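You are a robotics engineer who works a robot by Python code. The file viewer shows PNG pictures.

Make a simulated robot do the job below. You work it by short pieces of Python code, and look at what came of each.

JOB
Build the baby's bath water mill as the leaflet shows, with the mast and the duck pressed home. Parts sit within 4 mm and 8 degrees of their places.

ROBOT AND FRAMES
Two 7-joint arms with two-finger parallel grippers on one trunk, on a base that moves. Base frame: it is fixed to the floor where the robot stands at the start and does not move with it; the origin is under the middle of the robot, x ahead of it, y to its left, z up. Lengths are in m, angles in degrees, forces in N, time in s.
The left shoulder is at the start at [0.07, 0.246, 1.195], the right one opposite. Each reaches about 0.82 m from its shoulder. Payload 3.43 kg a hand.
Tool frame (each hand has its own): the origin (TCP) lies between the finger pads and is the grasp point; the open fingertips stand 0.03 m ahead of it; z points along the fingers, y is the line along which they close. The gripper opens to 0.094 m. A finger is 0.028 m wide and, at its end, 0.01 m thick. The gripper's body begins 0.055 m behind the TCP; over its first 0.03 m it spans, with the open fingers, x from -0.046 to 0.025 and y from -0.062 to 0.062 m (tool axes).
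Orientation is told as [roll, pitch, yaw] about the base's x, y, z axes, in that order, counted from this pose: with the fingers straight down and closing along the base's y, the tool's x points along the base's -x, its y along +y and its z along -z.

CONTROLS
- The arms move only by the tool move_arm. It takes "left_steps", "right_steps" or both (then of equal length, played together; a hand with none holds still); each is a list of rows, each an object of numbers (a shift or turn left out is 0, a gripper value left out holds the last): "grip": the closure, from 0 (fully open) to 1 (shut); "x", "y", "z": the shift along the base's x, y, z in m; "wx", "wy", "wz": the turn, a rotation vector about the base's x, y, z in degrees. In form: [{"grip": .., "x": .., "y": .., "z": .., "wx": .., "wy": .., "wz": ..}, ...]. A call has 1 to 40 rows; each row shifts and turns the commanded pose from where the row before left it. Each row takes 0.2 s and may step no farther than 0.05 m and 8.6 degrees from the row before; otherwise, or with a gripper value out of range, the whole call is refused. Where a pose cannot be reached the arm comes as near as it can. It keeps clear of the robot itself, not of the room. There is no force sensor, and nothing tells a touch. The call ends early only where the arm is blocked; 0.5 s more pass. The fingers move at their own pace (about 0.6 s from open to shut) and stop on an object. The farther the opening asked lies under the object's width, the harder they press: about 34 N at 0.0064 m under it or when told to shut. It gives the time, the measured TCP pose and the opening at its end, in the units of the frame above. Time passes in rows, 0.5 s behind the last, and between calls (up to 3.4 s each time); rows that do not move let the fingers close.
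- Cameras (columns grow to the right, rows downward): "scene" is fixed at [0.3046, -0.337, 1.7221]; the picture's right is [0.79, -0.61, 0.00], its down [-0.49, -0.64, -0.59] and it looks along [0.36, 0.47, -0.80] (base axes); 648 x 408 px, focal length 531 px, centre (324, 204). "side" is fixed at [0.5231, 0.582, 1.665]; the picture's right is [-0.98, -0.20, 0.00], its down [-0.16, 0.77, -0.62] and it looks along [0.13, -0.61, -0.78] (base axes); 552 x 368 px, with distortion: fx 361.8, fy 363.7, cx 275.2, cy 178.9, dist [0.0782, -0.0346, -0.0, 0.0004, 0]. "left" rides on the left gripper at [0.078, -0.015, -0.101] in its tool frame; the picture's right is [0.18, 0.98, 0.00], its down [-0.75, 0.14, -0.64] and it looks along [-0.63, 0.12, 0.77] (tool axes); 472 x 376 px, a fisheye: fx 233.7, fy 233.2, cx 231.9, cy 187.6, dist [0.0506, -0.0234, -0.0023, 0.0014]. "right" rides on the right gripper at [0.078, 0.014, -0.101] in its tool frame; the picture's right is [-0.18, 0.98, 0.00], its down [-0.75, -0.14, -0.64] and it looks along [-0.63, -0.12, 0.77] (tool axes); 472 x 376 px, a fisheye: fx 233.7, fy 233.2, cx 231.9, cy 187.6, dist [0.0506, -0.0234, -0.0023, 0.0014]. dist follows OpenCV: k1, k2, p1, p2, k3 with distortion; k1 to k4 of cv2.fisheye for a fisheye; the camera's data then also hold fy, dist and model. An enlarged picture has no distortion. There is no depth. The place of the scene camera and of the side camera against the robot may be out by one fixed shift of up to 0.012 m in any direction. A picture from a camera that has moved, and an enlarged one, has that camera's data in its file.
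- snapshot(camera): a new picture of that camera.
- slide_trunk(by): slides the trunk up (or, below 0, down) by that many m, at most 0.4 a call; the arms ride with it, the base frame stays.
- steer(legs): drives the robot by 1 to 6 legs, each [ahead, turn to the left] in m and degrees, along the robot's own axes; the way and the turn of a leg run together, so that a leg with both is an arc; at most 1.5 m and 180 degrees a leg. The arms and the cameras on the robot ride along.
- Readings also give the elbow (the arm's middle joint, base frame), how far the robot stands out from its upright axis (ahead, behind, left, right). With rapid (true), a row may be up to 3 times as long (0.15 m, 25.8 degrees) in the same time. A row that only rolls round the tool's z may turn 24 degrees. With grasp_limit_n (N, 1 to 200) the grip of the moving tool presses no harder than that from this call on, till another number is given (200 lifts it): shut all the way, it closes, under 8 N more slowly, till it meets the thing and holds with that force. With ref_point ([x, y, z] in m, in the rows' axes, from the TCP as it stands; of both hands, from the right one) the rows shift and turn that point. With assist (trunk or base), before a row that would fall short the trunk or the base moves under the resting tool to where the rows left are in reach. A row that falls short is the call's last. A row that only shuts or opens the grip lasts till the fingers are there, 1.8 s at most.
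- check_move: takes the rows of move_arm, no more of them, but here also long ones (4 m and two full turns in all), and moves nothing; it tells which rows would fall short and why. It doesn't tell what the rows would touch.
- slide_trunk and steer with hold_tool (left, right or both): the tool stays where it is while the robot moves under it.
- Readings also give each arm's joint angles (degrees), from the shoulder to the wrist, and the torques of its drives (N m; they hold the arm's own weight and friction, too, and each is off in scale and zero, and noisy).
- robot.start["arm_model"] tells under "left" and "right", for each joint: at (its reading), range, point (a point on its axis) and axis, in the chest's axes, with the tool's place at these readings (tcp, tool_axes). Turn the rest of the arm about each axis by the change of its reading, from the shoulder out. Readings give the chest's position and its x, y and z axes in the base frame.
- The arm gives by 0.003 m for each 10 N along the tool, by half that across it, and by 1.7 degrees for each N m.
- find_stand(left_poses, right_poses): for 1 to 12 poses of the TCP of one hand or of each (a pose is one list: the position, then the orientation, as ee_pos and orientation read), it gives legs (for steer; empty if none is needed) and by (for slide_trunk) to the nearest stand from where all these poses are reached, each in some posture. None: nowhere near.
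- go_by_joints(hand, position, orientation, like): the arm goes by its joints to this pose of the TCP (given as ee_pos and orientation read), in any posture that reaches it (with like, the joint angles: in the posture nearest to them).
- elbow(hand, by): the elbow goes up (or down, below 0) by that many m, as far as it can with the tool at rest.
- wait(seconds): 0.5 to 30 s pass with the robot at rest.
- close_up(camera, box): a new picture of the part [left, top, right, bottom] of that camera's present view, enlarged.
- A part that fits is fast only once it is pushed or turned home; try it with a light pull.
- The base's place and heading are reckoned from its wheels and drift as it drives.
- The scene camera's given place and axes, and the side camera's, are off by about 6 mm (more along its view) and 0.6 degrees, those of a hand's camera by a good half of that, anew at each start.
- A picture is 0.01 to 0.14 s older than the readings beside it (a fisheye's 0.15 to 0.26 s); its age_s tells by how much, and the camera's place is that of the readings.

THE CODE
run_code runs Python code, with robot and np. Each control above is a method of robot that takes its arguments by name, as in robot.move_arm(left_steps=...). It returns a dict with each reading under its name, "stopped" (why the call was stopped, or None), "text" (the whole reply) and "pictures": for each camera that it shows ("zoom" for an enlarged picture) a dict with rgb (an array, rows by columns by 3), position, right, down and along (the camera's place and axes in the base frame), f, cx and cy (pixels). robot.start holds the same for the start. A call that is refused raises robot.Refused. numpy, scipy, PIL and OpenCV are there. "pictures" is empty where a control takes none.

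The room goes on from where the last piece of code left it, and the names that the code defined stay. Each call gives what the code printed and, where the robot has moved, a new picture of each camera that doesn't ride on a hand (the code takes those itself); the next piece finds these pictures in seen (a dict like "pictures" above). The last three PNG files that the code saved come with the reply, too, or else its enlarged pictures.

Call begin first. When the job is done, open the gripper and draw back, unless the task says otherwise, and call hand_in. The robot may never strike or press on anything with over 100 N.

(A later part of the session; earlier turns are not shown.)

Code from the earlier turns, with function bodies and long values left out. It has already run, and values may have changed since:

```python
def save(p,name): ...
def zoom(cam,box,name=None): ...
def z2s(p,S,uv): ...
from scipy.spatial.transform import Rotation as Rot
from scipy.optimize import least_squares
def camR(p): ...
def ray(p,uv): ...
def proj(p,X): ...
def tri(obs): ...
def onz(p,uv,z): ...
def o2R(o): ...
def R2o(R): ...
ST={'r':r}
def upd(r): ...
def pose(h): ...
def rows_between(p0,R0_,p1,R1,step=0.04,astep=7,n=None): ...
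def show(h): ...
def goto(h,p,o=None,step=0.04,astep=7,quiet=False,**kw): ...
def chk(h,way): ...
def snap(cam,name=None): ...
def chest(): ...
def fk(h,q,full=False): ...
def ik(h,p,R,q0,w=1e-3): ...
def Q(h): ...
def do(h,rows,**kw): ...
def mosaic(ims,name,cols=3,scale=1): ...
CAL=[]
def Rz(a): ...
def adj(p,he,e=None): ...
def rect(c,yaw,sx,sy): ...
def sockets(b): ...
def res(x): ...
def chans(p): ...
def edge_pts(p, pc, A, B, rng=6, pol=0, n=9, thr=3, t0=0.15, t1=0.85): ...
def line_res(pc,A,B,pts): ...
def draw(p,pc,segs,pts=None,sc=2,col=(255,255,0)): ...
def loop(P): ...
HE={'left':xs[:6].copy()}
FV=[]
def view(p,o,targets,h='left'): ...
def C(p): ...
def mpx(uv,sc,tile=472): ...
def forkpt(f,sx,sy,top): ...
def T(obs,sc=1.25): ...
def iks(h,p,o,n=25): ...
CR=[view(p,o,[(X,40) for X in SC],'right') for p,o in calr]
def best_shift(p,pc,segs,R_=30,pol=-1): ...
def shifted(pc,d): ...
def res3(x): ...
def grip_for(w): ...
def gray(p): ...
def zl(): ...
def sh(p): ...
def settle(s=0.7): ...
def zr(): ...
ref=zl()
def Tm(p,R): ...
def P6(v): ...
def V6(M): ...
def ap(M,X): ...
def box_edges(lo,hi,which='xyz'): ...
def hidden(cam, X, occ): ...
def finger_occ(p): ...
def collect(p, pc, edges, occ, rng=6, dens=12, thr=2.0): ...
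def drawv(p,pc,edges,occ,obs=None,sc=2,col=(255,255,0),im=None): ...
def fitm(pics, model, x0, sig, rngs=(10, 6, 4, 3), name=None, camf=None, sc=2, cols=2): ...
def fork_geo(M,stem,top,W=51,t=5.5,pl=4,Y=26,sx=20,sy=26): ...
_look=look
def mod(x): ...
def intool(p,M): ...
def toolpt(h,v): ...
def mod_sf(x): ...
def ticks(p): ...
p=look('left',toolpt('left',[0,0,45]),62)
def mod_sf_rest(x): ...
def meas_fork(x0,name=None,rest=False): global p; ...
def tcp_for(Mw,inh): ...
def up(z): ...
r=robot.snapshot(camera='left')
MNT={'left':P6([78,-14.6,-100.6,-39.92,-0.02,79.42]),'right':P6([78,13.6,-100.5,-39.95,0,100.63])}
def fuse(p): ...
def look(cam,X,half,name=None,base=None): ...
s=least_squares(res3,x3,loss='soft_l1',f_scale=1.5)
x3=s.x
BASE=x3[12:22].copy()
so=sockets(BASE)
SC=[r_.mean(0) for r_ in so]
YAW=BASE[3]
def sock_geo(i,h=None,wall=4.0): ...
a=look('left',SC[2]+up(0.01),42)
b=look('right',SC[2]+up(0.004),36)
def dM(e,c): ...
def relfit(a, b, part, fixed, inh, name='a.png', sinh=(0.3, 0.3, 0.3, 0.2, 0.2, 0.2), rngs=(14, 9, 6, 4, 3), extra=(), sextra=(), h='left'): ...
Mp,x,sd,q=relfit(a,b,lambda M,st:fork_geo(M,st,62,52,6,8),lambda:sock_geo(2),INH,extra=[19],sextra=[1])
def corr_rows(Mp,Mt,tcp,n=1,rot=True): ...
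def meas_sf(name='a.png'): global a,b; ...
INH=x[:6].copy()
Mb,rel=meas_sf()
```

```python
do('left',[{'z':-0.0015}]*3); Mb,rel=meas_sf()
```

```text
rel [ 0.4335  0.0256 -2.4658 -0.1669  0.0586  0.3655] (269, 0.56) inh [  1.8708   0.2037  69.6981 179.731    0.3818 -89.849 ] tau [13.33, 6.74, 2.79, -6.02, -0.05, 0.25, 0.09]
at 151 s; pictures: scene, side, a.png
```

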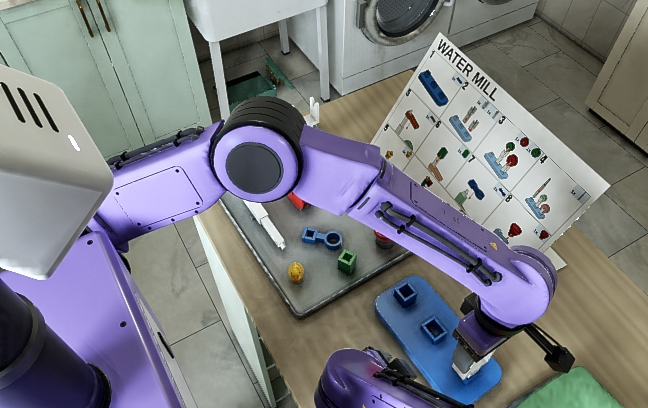

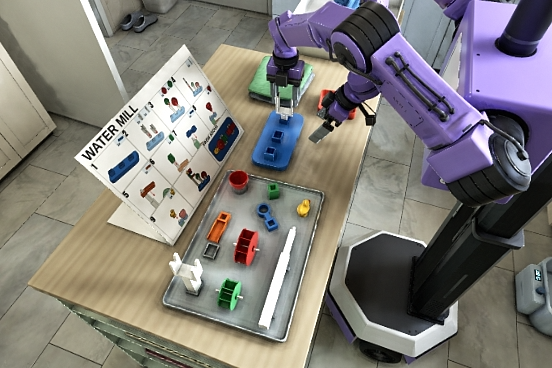

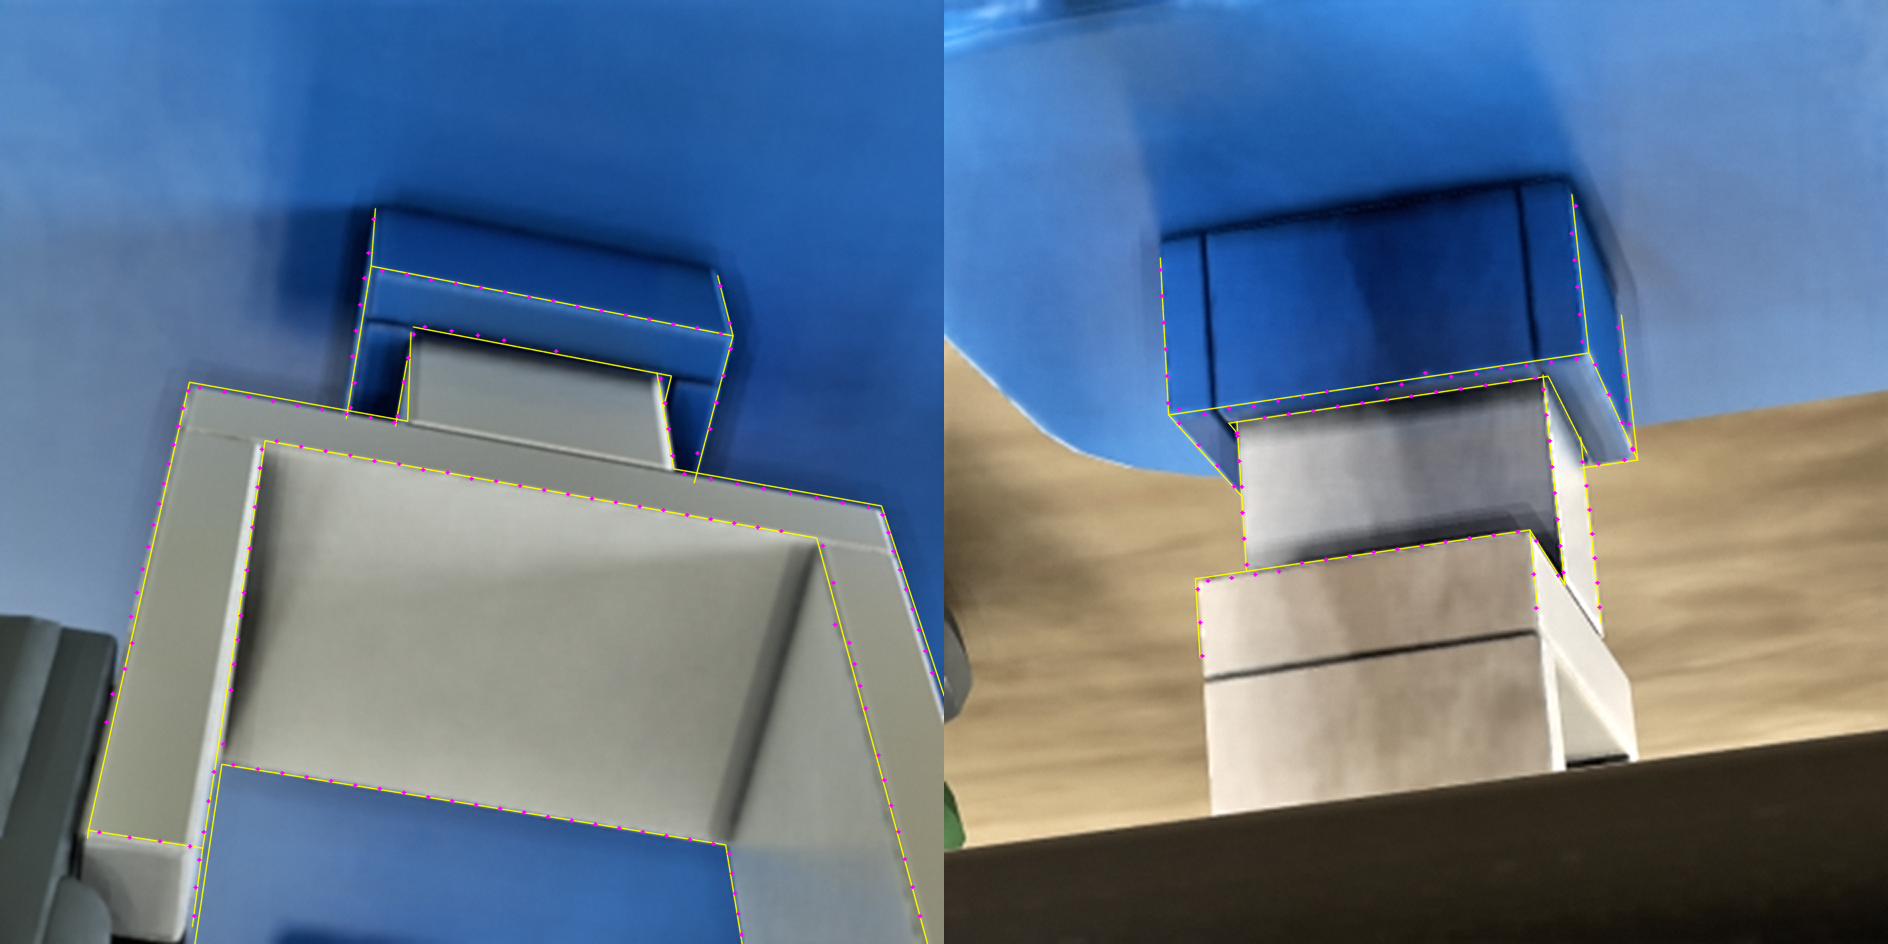

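```python
do('left',[{'z':-0.003}]*4); Mb,rel=meas_sf(None)
for i in range(4):
    z0=rel[2]; do('left',[{'z':-0.002}]); Mb,rel=meas_sf()
    if z0-rel[2]<0.7: break
show('left')
```

```text
rel [  0.2482   0.4112 -15.7441  -0.2488   0.0365   0.3779] (260, 0.48) inh [  1.7667   0.1425  69.9114 179.747    0.4754 -89.8769] tau [13.56, 7.09, 2.33, -6.05, -0.29, 0.19, 0.21]
rel [  0.4764   0.1182 -15.8193  -0.2334  -0.0111   0.3527] (258, 0.53) inh [  1.7768   0.0812  69.9698 179.7366   0.4342 -89.8318] tau [12.23, 5.96, 2.39, -4.95, -0.28, 0.24, 0.17]
left t 154.2 pos [0.6712, -0.2532, 0.9704] ori [0.4, 0.0, 85.4] w 0.0513 q [120.6, -19.5, 37.3, 65.4, -7.4, -69.5, 161.7] tau [12.23, 5.96, 2.39, -4.95, -0.28, 0.24, 0.17] stopped None
at 154 s; pictures: scene, side, a.png
```

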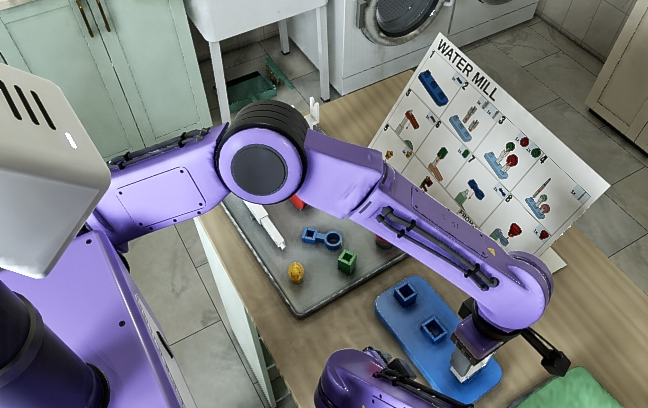

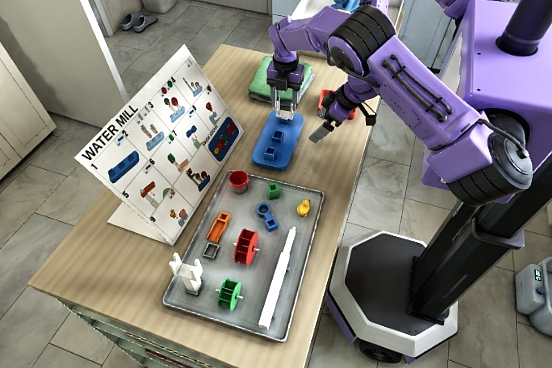

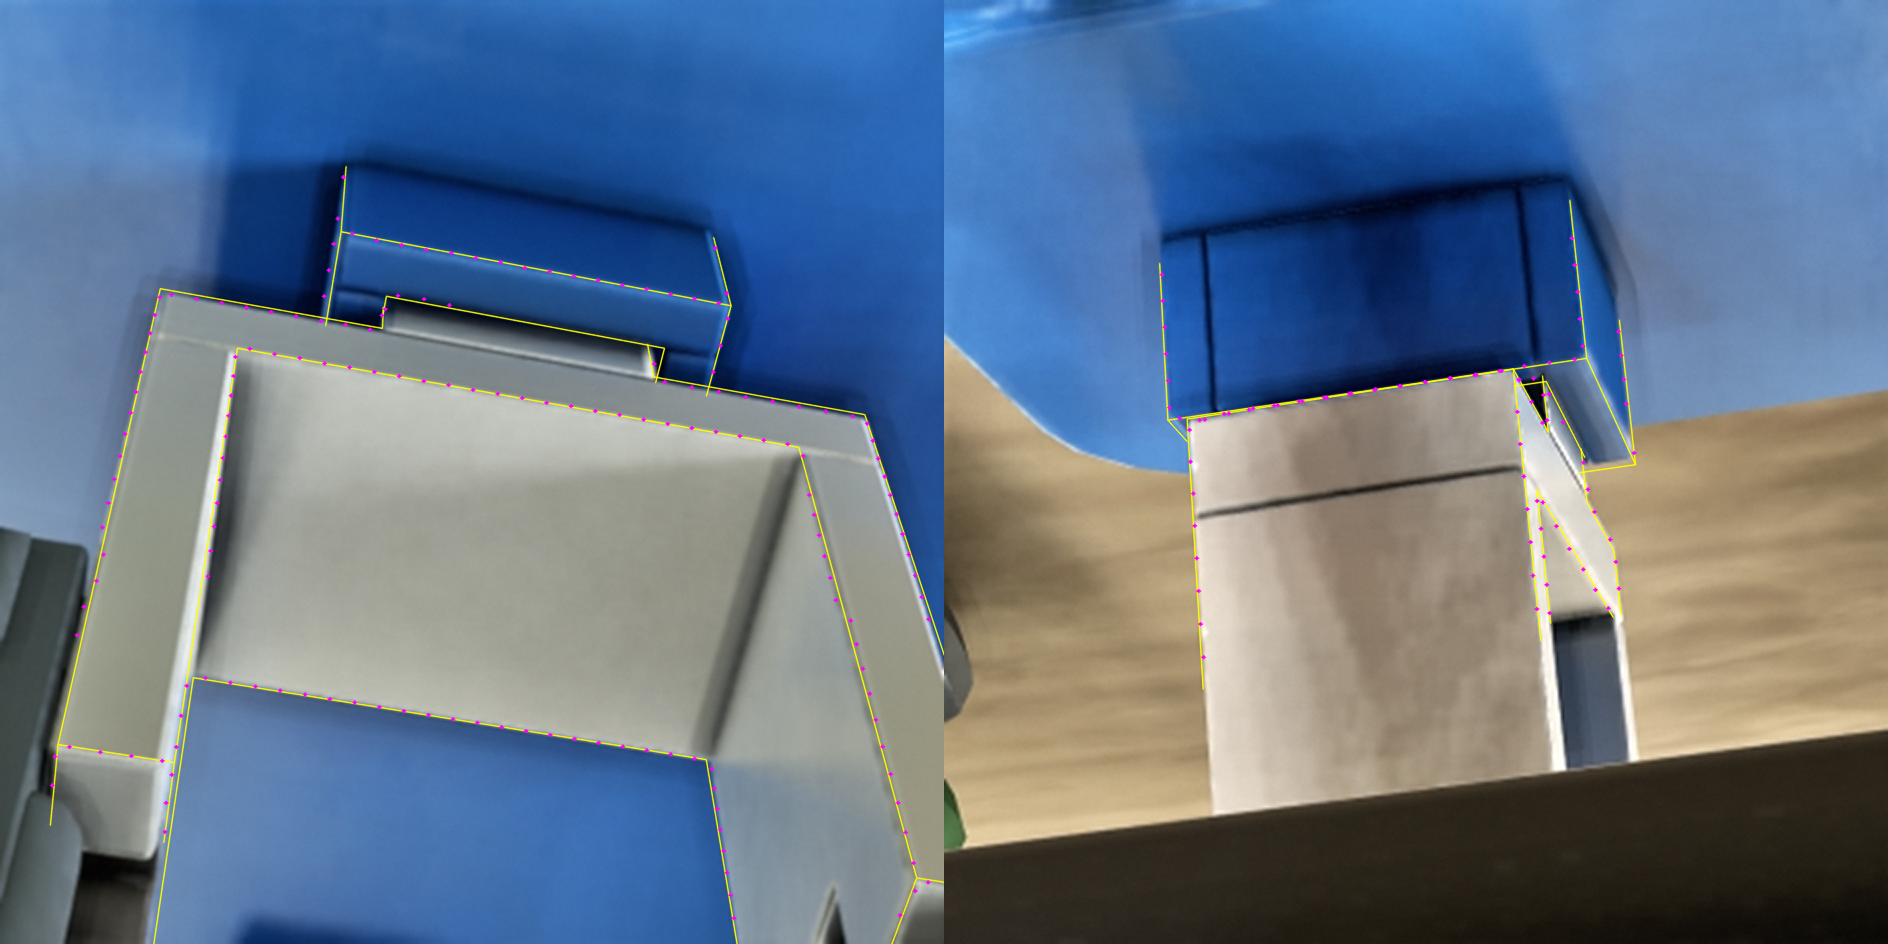

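```python
do('left',[{'z':0.001}]); do('left',[{'grip':grip_for(0.070)}]); settle(0.5)
do('left',[{'z':0.01}]*2+[{'z':0.035}]*2); show('left')
b=look('right',SC[2]+up(0.004),36,'b.png')
goto('left',[0.73,0.1,1.10],[0,0,84]); goto('left',[0.7706,0.304,1.07],[0,0,84]); goto('left',[0.7706,0.304,1.04],[0,0,84],step=0.015); settle()
p=look('left',[0.7706,0.304,0.95],55)
def mod_tf(x):
    M=P6(x[:6]); e,o=fork_geo(M,75,x[6],52,6,8); return e,o
x,sd,q=fitm([p],mod_tf,[770.6,304,943,0,0,-6,52],[3,3,2,0.3,0.3,1,2],rngs=(16,10,6,4,3),name='a.png',sc=1.5); print(x,sd,q); print(intool(p,P6(x[:6])))
```

```text
left t 156.9 pos [0.6721, -0.2535, 1.0587] ori [0.4, 0.0, 85.4] w 0.0703 q [128.9, -16.7, 42.0, 64.4, -1.2, -81.1, 164.6] tau [12.87, 7.49, 2.81, -6.47, 0.06, 0.23, 0.1] stopped None
left t 159.6 pos [0.7276, 0.1, 1.0977] ori [0.2, -0.1, 83.7] w 0.0703 q [149.6, 26.0, 18.9, 95.2, -13.6, -76.8, 133.8] tau [11.86, -3.23, 3.91, -5.45, -0.02, 0.13, 0.13] stopped None
left t 161.6 pos [0.7717, 0.3055, 1.0722] ori [-0.3, -0.2, 84.3] w 0.0703 q [143.7, 43.3, 10.2, 75.7, -19.3, -83.7, 112.7] tau [12.42, -8.96, 4.67, -4.82, -0.06, 0.3, 0.15] stopped None
left t 162.7 pos [0.7724, 0.3063, 1.0399] ori [0.3, 0.0, 83.7] w 0.0703 q [140.0, 44.0, 10.9, 76.0, -21.3, -80.3, 111.5] tau [12.67, -8.35, 4.51, -4.79, -0.08, 0.32, 0.08] stopped None
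[770.8244 303.3036 943.6797  -0.4632  -0.2017  -5.5659  51.8332] [0.0624 0.1699 0.4415 0.1531 0.0832 0.1995 0.4468] (130, 0.59)
[  2.05     0.2222  96.277  179.5513   0.4604 -90.6778]
at 163 s; pictures: scene, side, b.png, a.png
```

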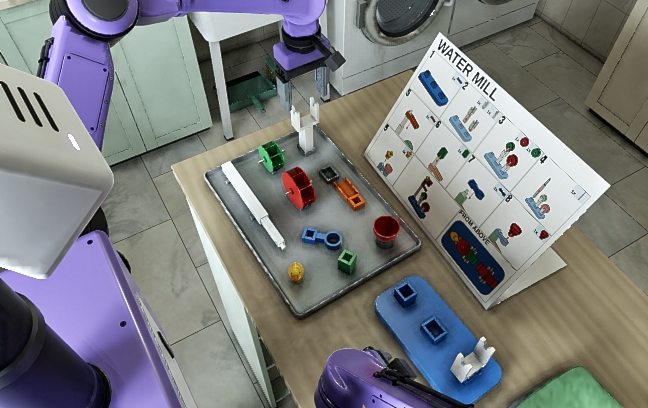

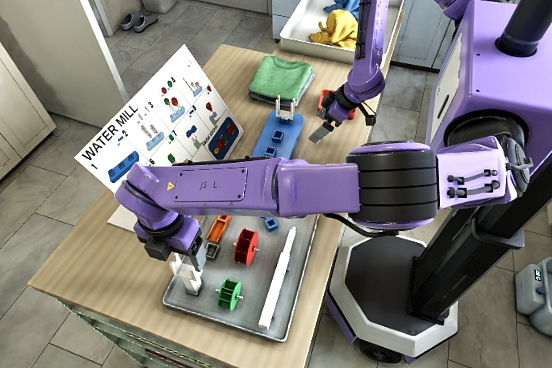

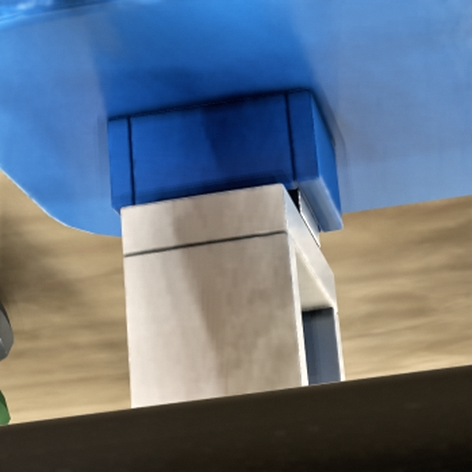

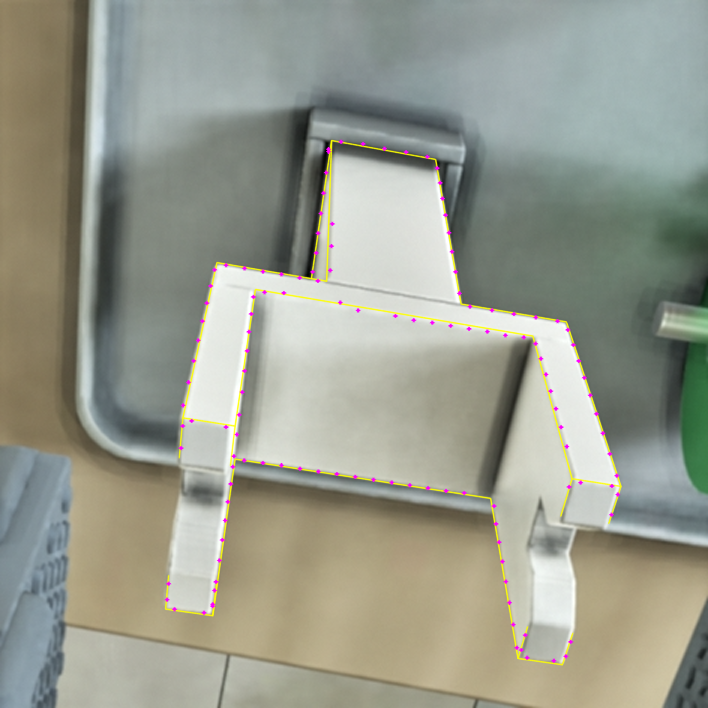

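```python
def to_grasp(p,Mw,inh,n):
    T1=Mw@np.linalg.inv(P6(inh)); return rows_between(p['tcp'][0],p['tcp'][1],T1[:3,3],T1[:3,:3],n=n)
G=[0,0.1,60,179.7,0.4,-89.8]
do('left',to_grasp(p,P6(x[:6]),G,4)); settle()
p=look('left',[0.7706,0.304,0.95],62)
x,sd,q=fitm([p],mod_tf,x,[3,3,2,0.3,0.3,1,0],rngs=(16,10,6,4,3)); it=intool(p,P6(x[:6])); print(it,q)
assert abs(it[1])<1.5 and abs(it[2]-60)<2
do('left',[{'grip':1.0}],grasp_limit_n=28); settle(); show('left')
do('left',[{'z':0.005}]*3+[{'z':0.02}]*2); settle(); show('left')
p=look('left',toolpt('left',[0,0,60]),70)
def mod_tfh(x): return fork_geo(Tm(*p['tcp'])@P6(x[:6]),x[6],52,52,6,8)
x,sd,q=fitm([p],mod_tfh,np.r_[it,82],[3,3,2,1,1,1,4],rngs=(16,10,6,4,3),name='a.png',sc=1.5); print(x,sd,q)
```

```text
[  0.0212  -0.5503  60.5105 179.8316   0.0025 -89.7247] (147, 0.49)
left t 167.3 pos [0.7711, 0.3017, 1.004] ori [-0.2, 0.5, 84.6] w 0.0516 q [136.4, 45.1, 11.5, 77.1, -24.3, -74.8, 111.2] tau [12.43, -7.13, 5.12, -4.7, 0.05, 0.28, 0.14] stopped None
left t 169.6 pos [0.7714, 0.3039, 1.0603] ori [-0.2, 0.5, 84.6] w 0.0516 q [142.3, 44.2, 11.2, 76.0, -20.3, -82.9, 113.5] tau [12.01, -8.49, 4.73, -5.18, -0.02, 0.31, 0.08] stopped None
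[ -0.0002  -0.0066  60.4593 179.9626   0.5127 -89.6061  79.3759] [0.1896 0.0761 0.3935 0.2068 0.0899 0.2062 1.3615] (118, 0.56)
at 170 s; pictures: scene, side, a.png
```

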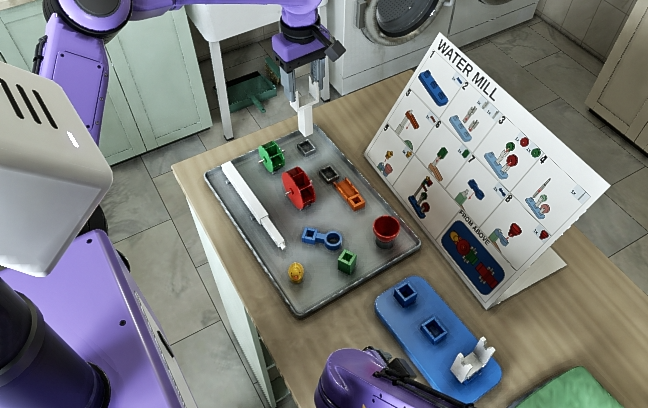

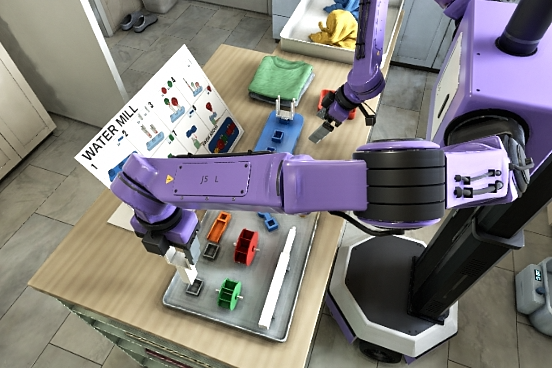

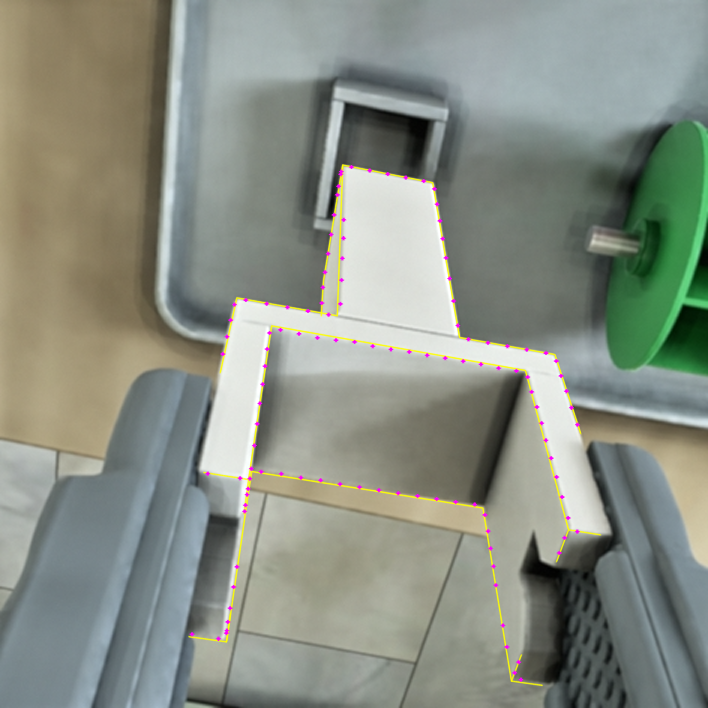

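```python
INH=x[:6].copy()
goto('right',[0.565,-0.155,0.93],[0,-33,-5])
Mt=Tm(SC[1]+up(0.082+0.006),Rz(YAW)); pT,RT=tcp_for(Mt,INH); print(pT,R2o(RT))
goto('left',[0.76,0.28,1.12]); goto('left',pT+up(0.07),RT); assert not ST['bad']
goto('left',pT+up(0.02),RT,step=0.02); goto('left',pT,RT,step=0.01); settle()
def meas_tf(name='a.png',st=82,sst=2):
    global a,b,x
    settle(); a=look('left',SC[1]+up(0.04),48); b=look('right',SC[1]+up(0.012),36)
    Mp,x,sd,q=relfit(a,b,lambda M,st:fork_geo(M,st,52,52,6,8),lambda:sock_geo(1),INH,name=name,extra=[st],sextra=[sst],sinh=(.3,.3,.3,.3,.3,.3))
    Mb=Mp@P6([0,0,-x[18],0,0,0]); rel=V6(np.linalg.inv(Tm(SC[1],Rz(YAW)))@Mb); print('rel',rel,q,'inh',x[:6],x[18],'tau',ST['r']['left_joint torques']); return Mb,rel
Mb,rel=meas_tf()
```

```text
right t 170.6 pos [0.565, -0.153, 0.929] ori [-0.4, -33.1, -4.8] w 0.0935 q [116.9, 6.2, 52.5, 125.0, 39.3, 74.4, -74.6] tau [10.93, 2.31, 6.73, -1.36, -0.43, 0.08, -0.02] stopped None
[ 0.6767 -0.1748  1.0447] [ 0.5124 -0.0409 85.2488]
left t 172.1 pos [0.7604, 0.2798, 1.1195] ori [-0.2, 0.5, 84.6] w 0.0516 q [150.0, 41.4, 10.8, 78.7, -15.7, -90.0, 118.8] tau [12.08, -9.12, 5.48, -5.26, 0.13, 0.22, 0.17] stopped None
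left t 175.1 pos [0.6758, -0.1775, 1.116] ori [0.8, -0.1, 85.4] w 0.0516 q [141.5, -6.6, 38.2, 78.0, 4.1, -81.5, 157.8] tau [12.97, 7.15, 2.78, -6.73, 0.04, 0.25, 0.1] stopped None
left t 176.2 pos [0.6771, -0.1742, 1.0649] ori [0.8, -0.1, 85.4] w 0.0516 q [137.7, -7.7, 36.2, 80.7, -0.2, -73.3, 155.5] tau [12.57, 6.63, 2.98, -5.56, -0.09, 0.31, 0.14] stopped None
left t 177.4 pos [0.6768, -0.1763, 1.0435] ori [0.1, -0.3, 85.5] w 0.0516 q [136.6, -8.9, 35.1, 81.7, -1.8, -69.4, 154.7] tau [12.92, 6.37, 2.55, -6.41, -0.01, 0.32, 0.13] stopped None
rel [ 0.2269  0.9433  7.9448  0.4071 -0.3686  0.3224] (290, 0.54) inh [ -0.0674  -0.0042  60.5467 180.1558   0.4713 -89.725 ] 80.49319541716861 tau [12.99, 6.81, 2.68, -5.9, 0.01, 0.29, 0.15]
at 179 s; pictures: scene, side, a.png
```

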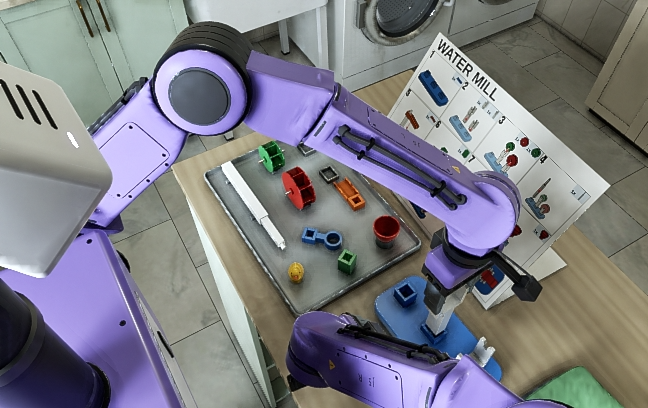

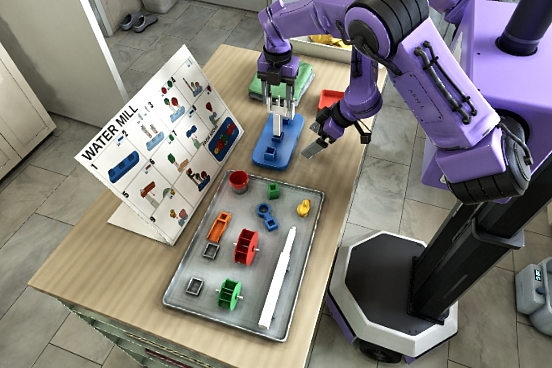

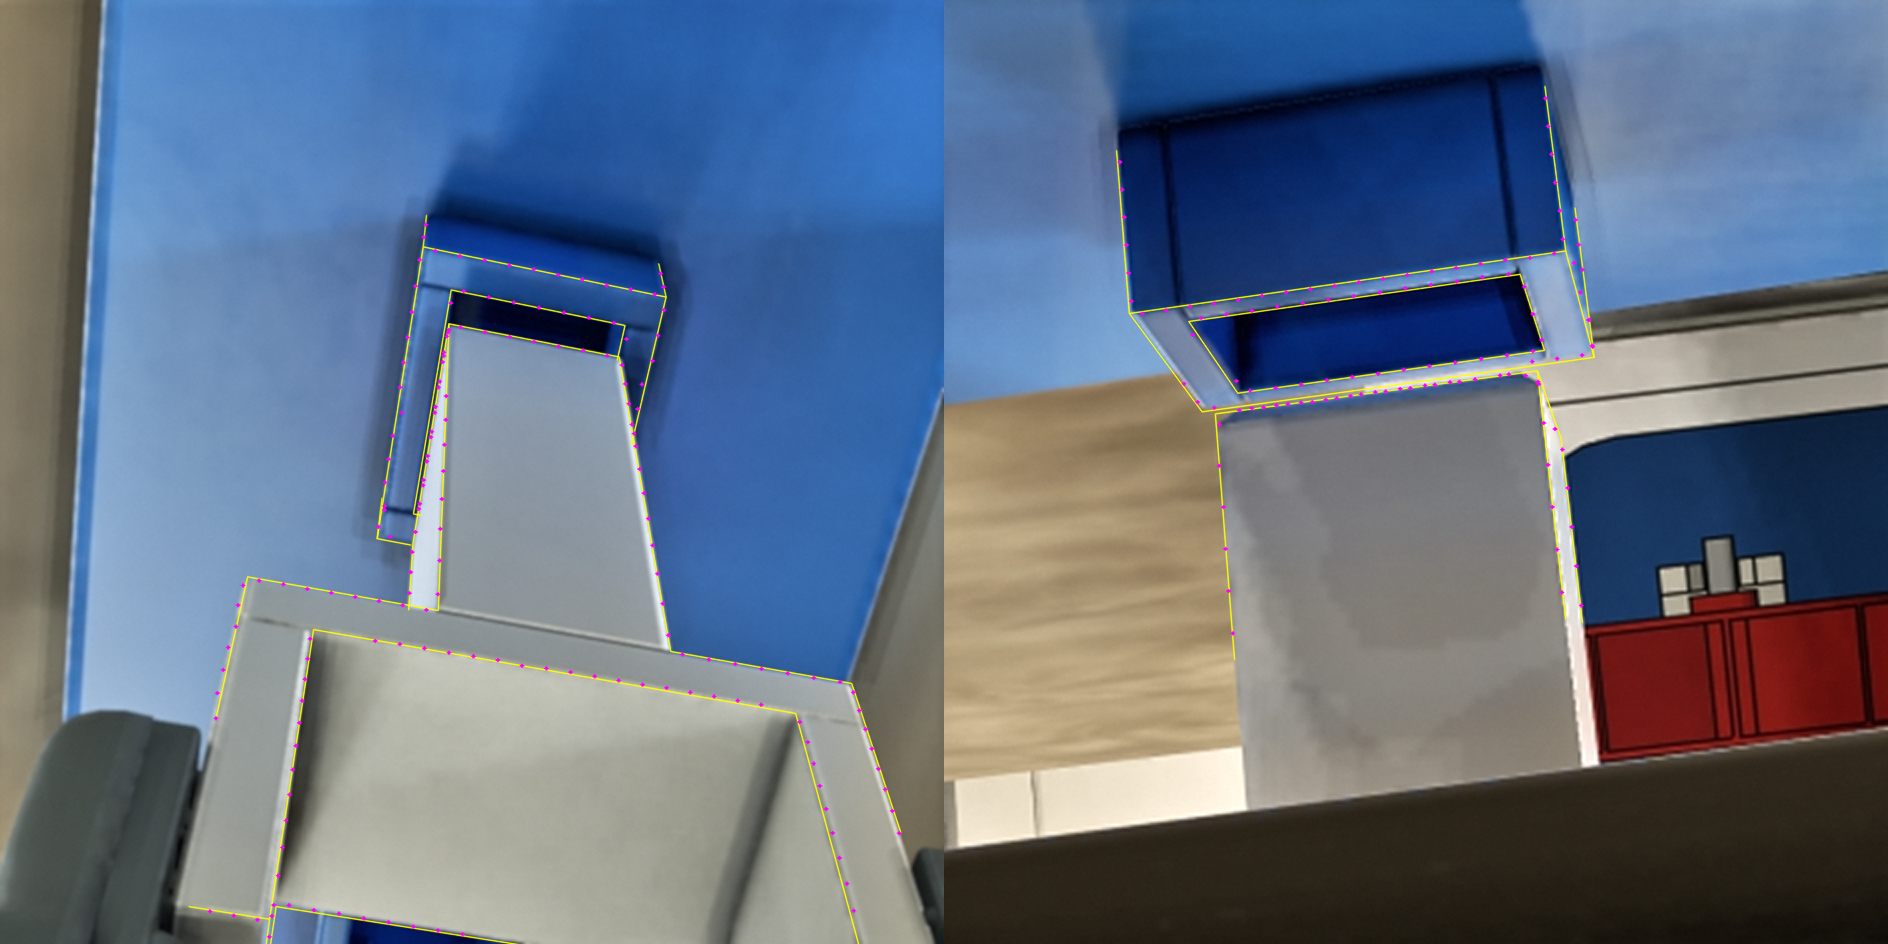

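```python
INH=x[:6].copy(); ST_T=x[18]
for i in range(4):
    do('left',corr_rows(Mb,Tm(SC[1]+up(0.002),Rz(YAW)),a['tcp'],n=2,rot=np.abs(rel[3:]).max()>0.6)); Mb,rel=meas_tf(None,ST_T,0.5)
    if np.abs(rel[:2]).max()<0.45: break
z0=rel[2]; do('left',[{'z':-(z0+3)/3000}]*3); Mb,rel=meas_tf('a.png',ST_T,0.05)
```

```text
rel [-0.1517 -0.6413  0.9248  0.5139 -0.3591  0.3965] (275, 0.59) inh [  0.0255   0.0244  60.6122 180.2814   0.5038 -89.8377] 80.26937964350633 tau [12.97, 6.82, 2.79, -5.99, -0.02, 0.27, 0.14]
rel [ 0.0835  0.7722  1.3817  0.3821 -0.3498  0.4509] (272, 0.62) inh [ -0.0313   0.0643  60.5659 180.148    0.4797 -89.8743] 80.24256465955202 tau [12.74, 6.14, 2.39, -5.95, 0.01, 0.24, 0.13]
rel [ 0.115   0.7673  1.3469  0.385  -0.3526  0.4529] (276, 0.63) inh [ -0.0297   0.0646  60.5803 180.1564   0.4806 -89.8788] 80.27934765053357 tau [13.32, 6.52, 2.73, -5.93, 0.03, 0.23, 0.14]
rel [-0.3606 -0.1364  2.1525  0.5251 -0.3828  0.4531] (260, 0.53) inh [  0.0047   0.0392  60.6448 180.2503   0.5247 -89.8897] 80.42658598171033 tau [12.98, 6.64, 2.49, -5.91, 0.03, 0.25, 0.15]
rel [ 0.3385 -0.5106 -1.9443  0.3863 -0.3184  0.4681] (270, 0.62) inh [ -0.0324   0.0958  60.5701 180.1113   0.4741 -89.8876] 80.49191391641891 tau [13.03, 7.03, 2.59, -6.21, 0.02, 0.26, 0.1]
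at 186 s; pictures: scene, side, a.png
```

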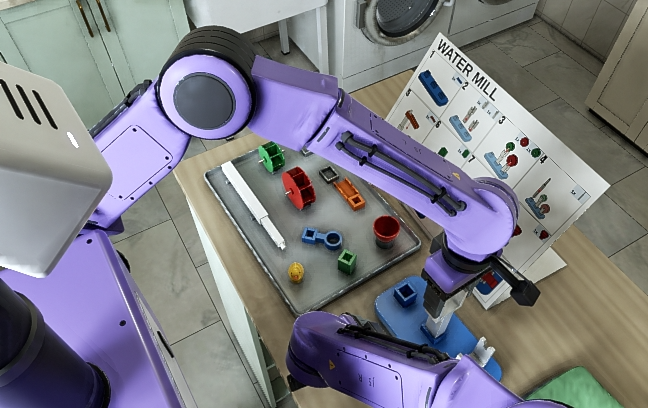

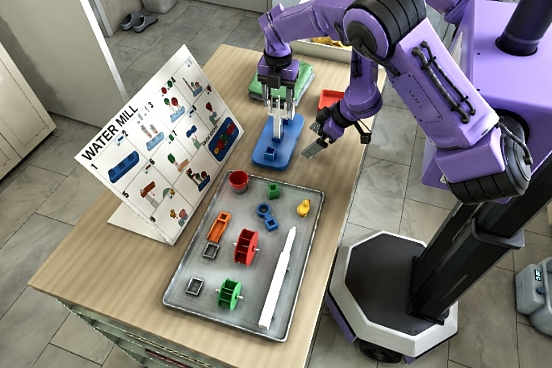

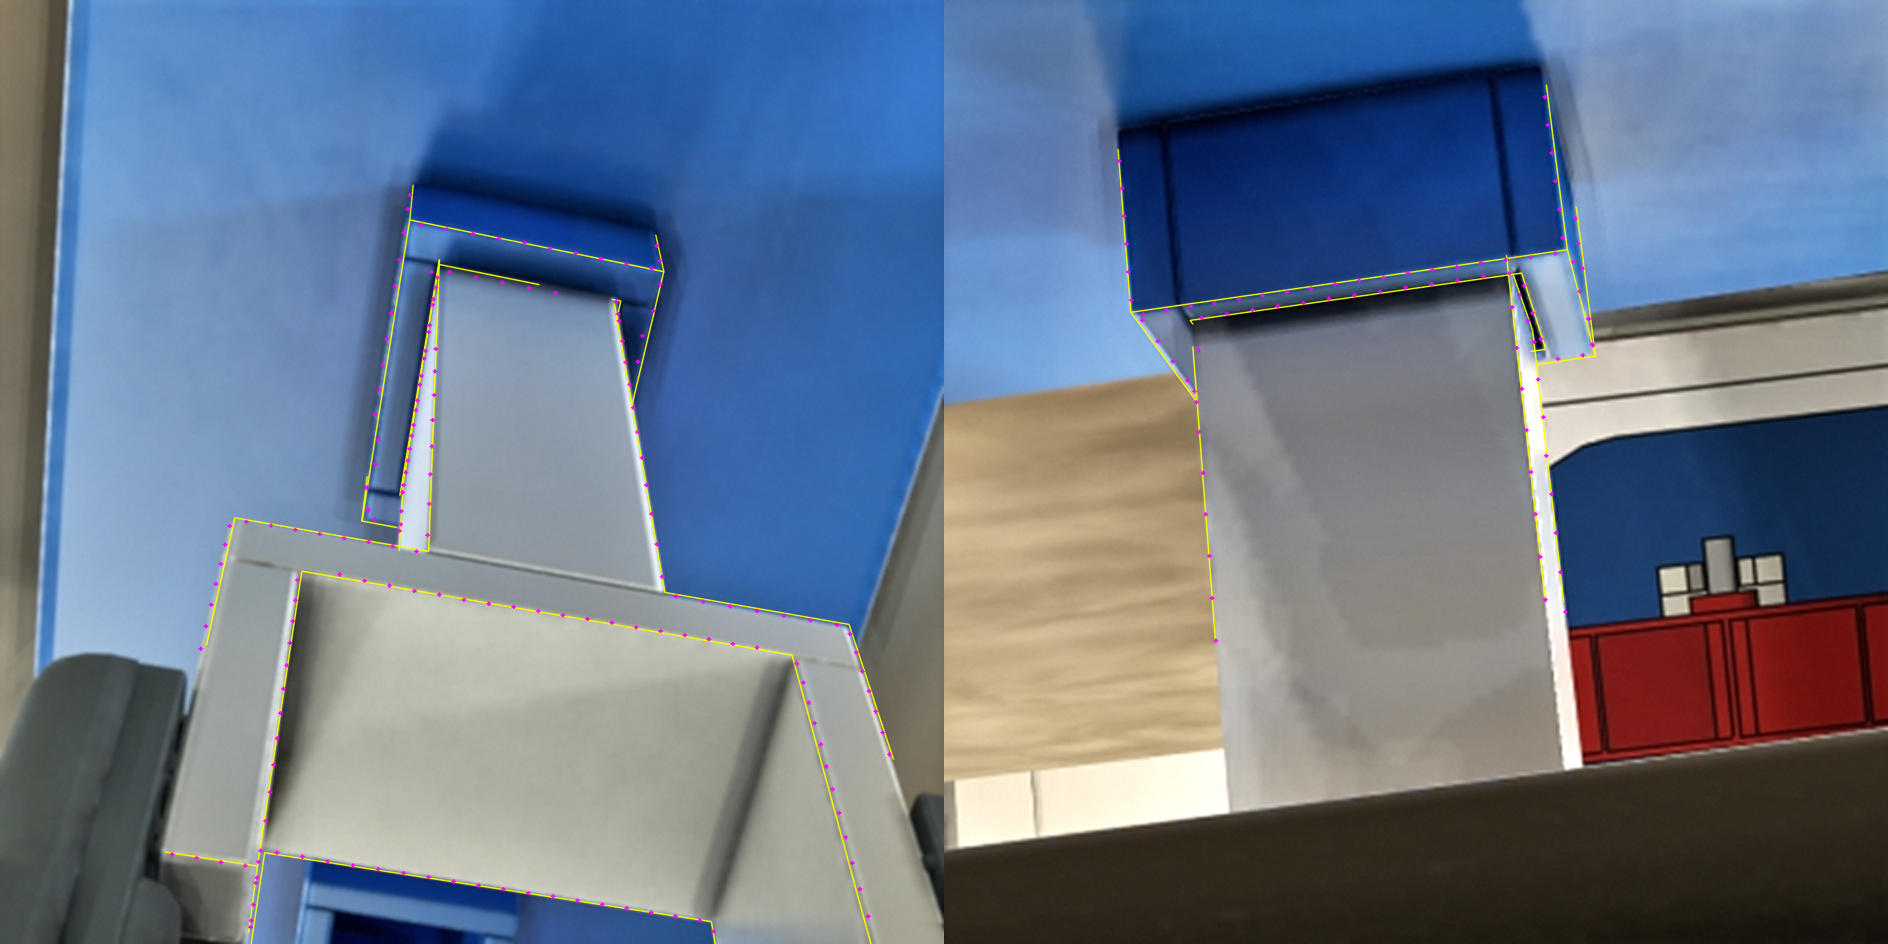

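```python
for d in [3,5,4.5,1.5,1.5,1.5]:
    z0=rel[2]; do('left',[{'z':-d/2000}]*2); Mb,rel=meas_tf('a.png',ST_T,0.01); print(ST['r']['left_ee_pos'])
    if z0-rel[2]<d*0.4: break
```

```text
rel [-0.456  -0.0419 -4.6373  0.3068 -0.3715  0.5034] (247, 0.54) inh [  0.0401   0.0593  60.6211 180.0923   0.5077 -89.9317] 80.49317543752507 tau [12.6, 6.69, 2.7, -5.86, 0.01, 0.26, 0.15]
[0.6763, -0.1758, 1.0326]
rel [ 0.4341 -0.2019 -8.7196  0.4191 -0.4075  0.4485] (252, 0.64) inh [ -0.0049   0.0678  60.5648 180.1814   0.5456 -89.8845] 80.49319541720122 tau [13.18, 6.24, 2.6, -5.61, -0.05, 0.26, 0.12]
[0.6765, -0.1759, 1.0282]
rel [ -0.2581  -0.422  -15.0243   0.3358  -0.4226   0.4663] (265, 0.63) inh [  0.006    0.028   60.603  180.0331   0.5283 -89.8333] 80.4931874459339 tau [13.31, 6.82, 2.59, -5.98, -0.01, 0.3, 0.09]
[0.6765, -0.176, 1.0225]
rel [ -0.0509  -0.4252 -14.8751   0.3717  -0.4232   0.4613] (262, 0.56) inh [ -0.0147   0.0409  60.6143 180.1575   0.5309 -89.8526] 80.4931903150784 tau [12.61, 6.13, 2.47, -5.23, 0.06, 0.28, 0.13]
[0.677, -0.1765, 1.0231]
at 192 s; pictures: scene, side, a.png
```

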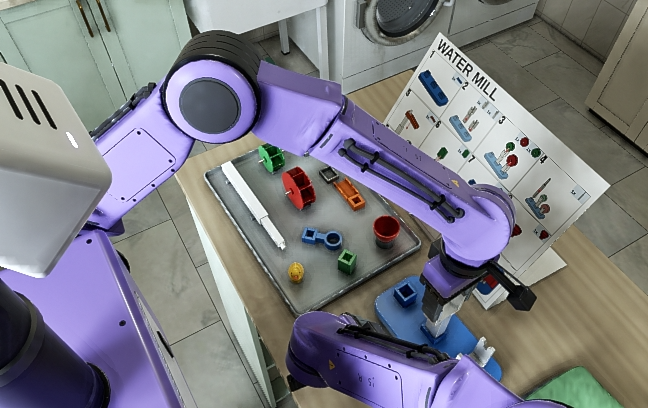

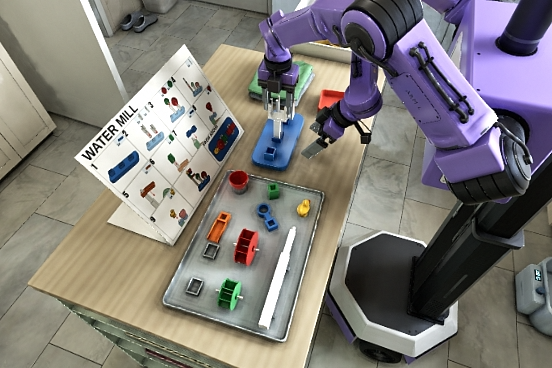

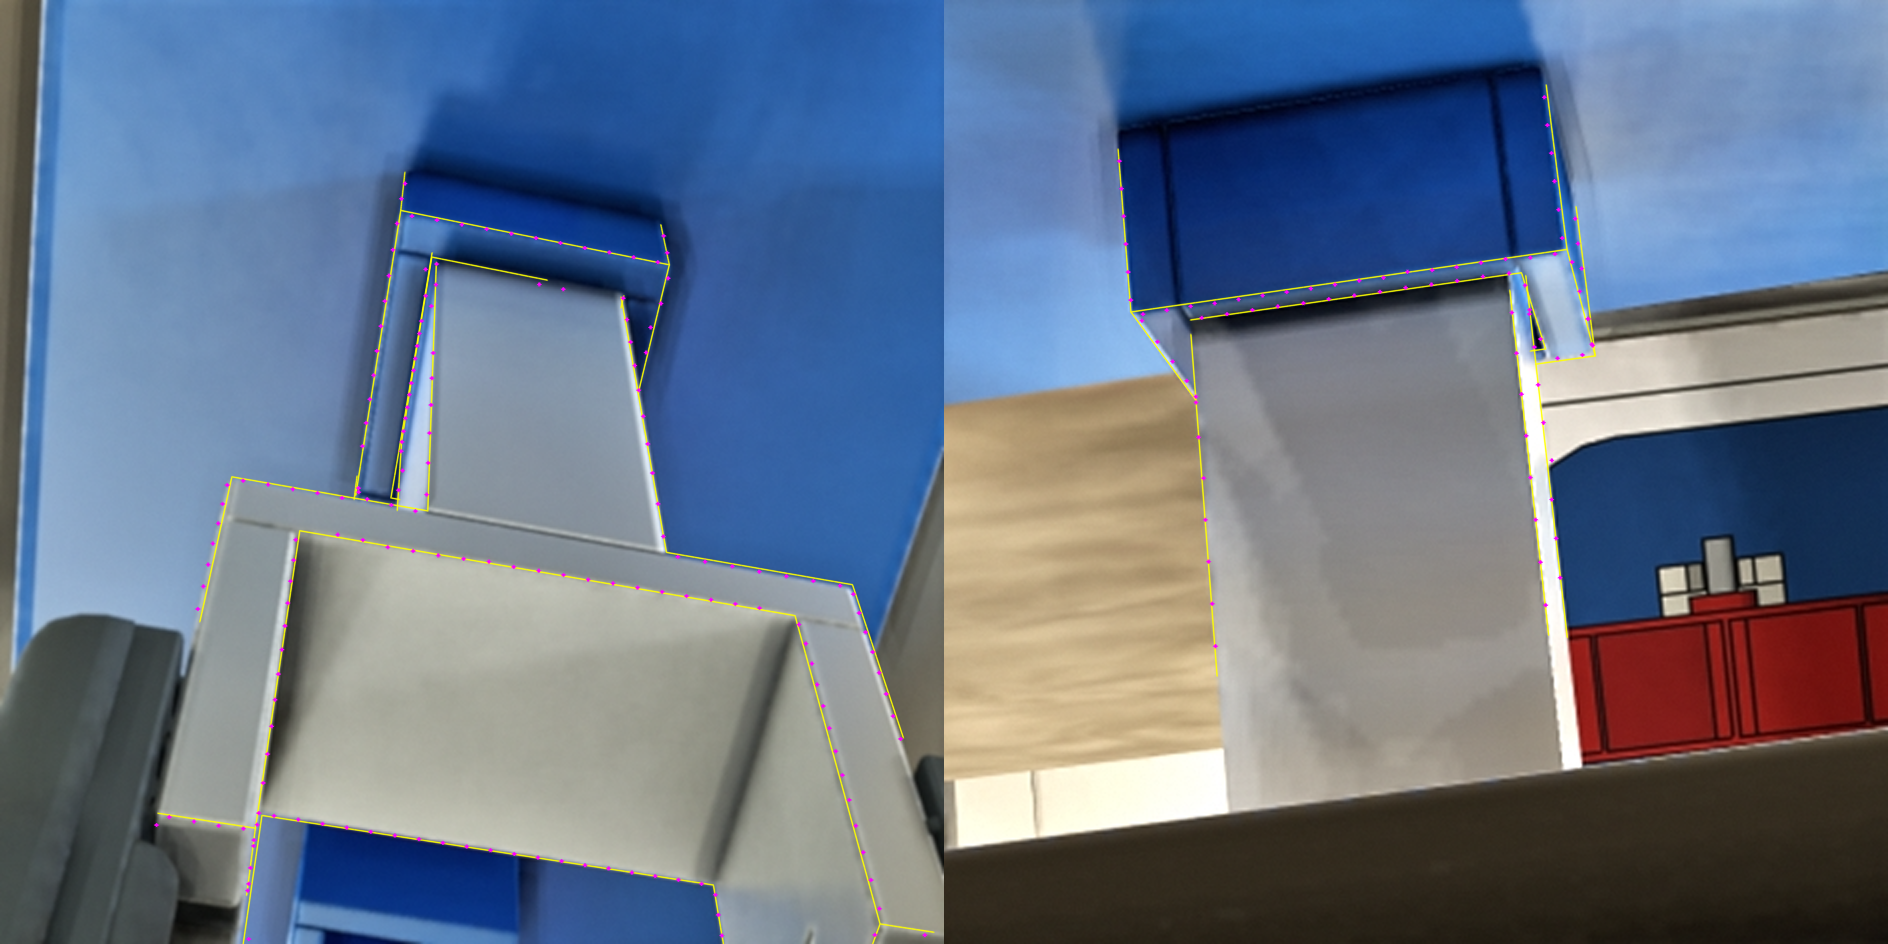

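```python
do('left',[{'z':-0.002}]); Mb,rel=meas_tf(None,ST_T,0.01)
do('left',[{'z':0.003}]); do('left',[{'grip':grip_for(0.070)}]); settle(0.5)
do('left',[{'z':0.01}]*2+[{'z':0.025}]*2); settle(); show('left')
p=look('left',SC[1]+up(0.075),55)
x,sd,q=fitm([p],lambda x:fork_geo(P6(x),64,52,52,6,8),np.r_[SC[1]*1000+[0,0,65.5],0,0,YAW],[3,3,2,1,1,1],rngs=(16,10,6,4,3),name='b.png',sc=1.3); print(x,q); TFK=x.copy()
RW=np.array([0.672,0.208,0.897]); GW=np.array([0.682,0.318,0.885])
goto('left',[0.68,0.05,1.10],[0,0,84])
WV=[view([0.675,0.21,1.02],[0,0,84],[(RW,55),(GW,40)]),view([0.68,0.26,1.03],[0,0,20],[(RW,50),(GW,42)]),view([0.68,0.31,1.02],[0,0,84],[(RW,50),(GW,48)])]
mosaic([v[0] for v in WV]+[v[1] for v in WV],'a.png',scale=1.25)
```

```text
rel [ -0.032   -0.4758 -14.936    0.331   -0.4827   0.4329] (261, 0.53) inh [ -0.0122   0.0418  60.6093 180.132    0.5296 -89.8277] 80.49319093257631 tau [10.88, 6.01, 2.22, -4.73, -0.04, 0.33, 0.1]
left t 197.5 pos [0.6773, -0.1746, 1.0922] ori [0.1, -0.3, 84.9] w 0.0704 q [140.6, -7.4, 36.8, 80.1, 2.1, -76.7, 155.7] tau [12.31, 6.14, 2.6, -6.29, 0.03, 0.22, 0.16] stopped None
[ 677.1488 -175.0082  961.4024   -0.0512   -0.1407   -4.8374] (107, 0.38)
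left t 199.3 pos [0.6793, 0.049, 1.0984] ori [0.0, 0.1, 84.3] w 0.0704 q [155.2, 21.4, 20.9, 105.6, -11.9, -71.1, 139.6] tau [10.1, -1.4, 3.88, -5.56, 0.06, 0.21, 0.12] stopped None
left t 200.9 pos [0.6741, 0.2097, 1.0209] ori [0.4, 0.2, 83.7] w 0.0704 q [157.7, 39.3, 1.2, 109.5, -29.4, -63.8, 124.2] tau [9.44, -7.49, 4.69, -4.53, -0.1, 0.21, 0.17] stopped None
left t 203.9 pos [0.6796, 0.261, 1.0301] ori [-0.4, 0.4, 20.2] w 0.0704 q [160.1, 59.5, 7.4, 105.1, -40.6, -82.2, 68.6] tau [8.41, -9.8, 6.97, -3.14, -0.02, 0.19, 0.1] stopped None
left t 206.8 pos [0.6816, 0.3092, 1.0195] ori [0.3, 0.0, 84.0] w 0.0704 q [162.1, 49.1, -7.1, 100.9, -32.2, -70.4, 114.7] tau [9.22, -10.9, 5.55, -3.95, 0.08, 0.33, 0.13] stopped None
at 207 s; pictures: scene, side, b.png, a.png
```

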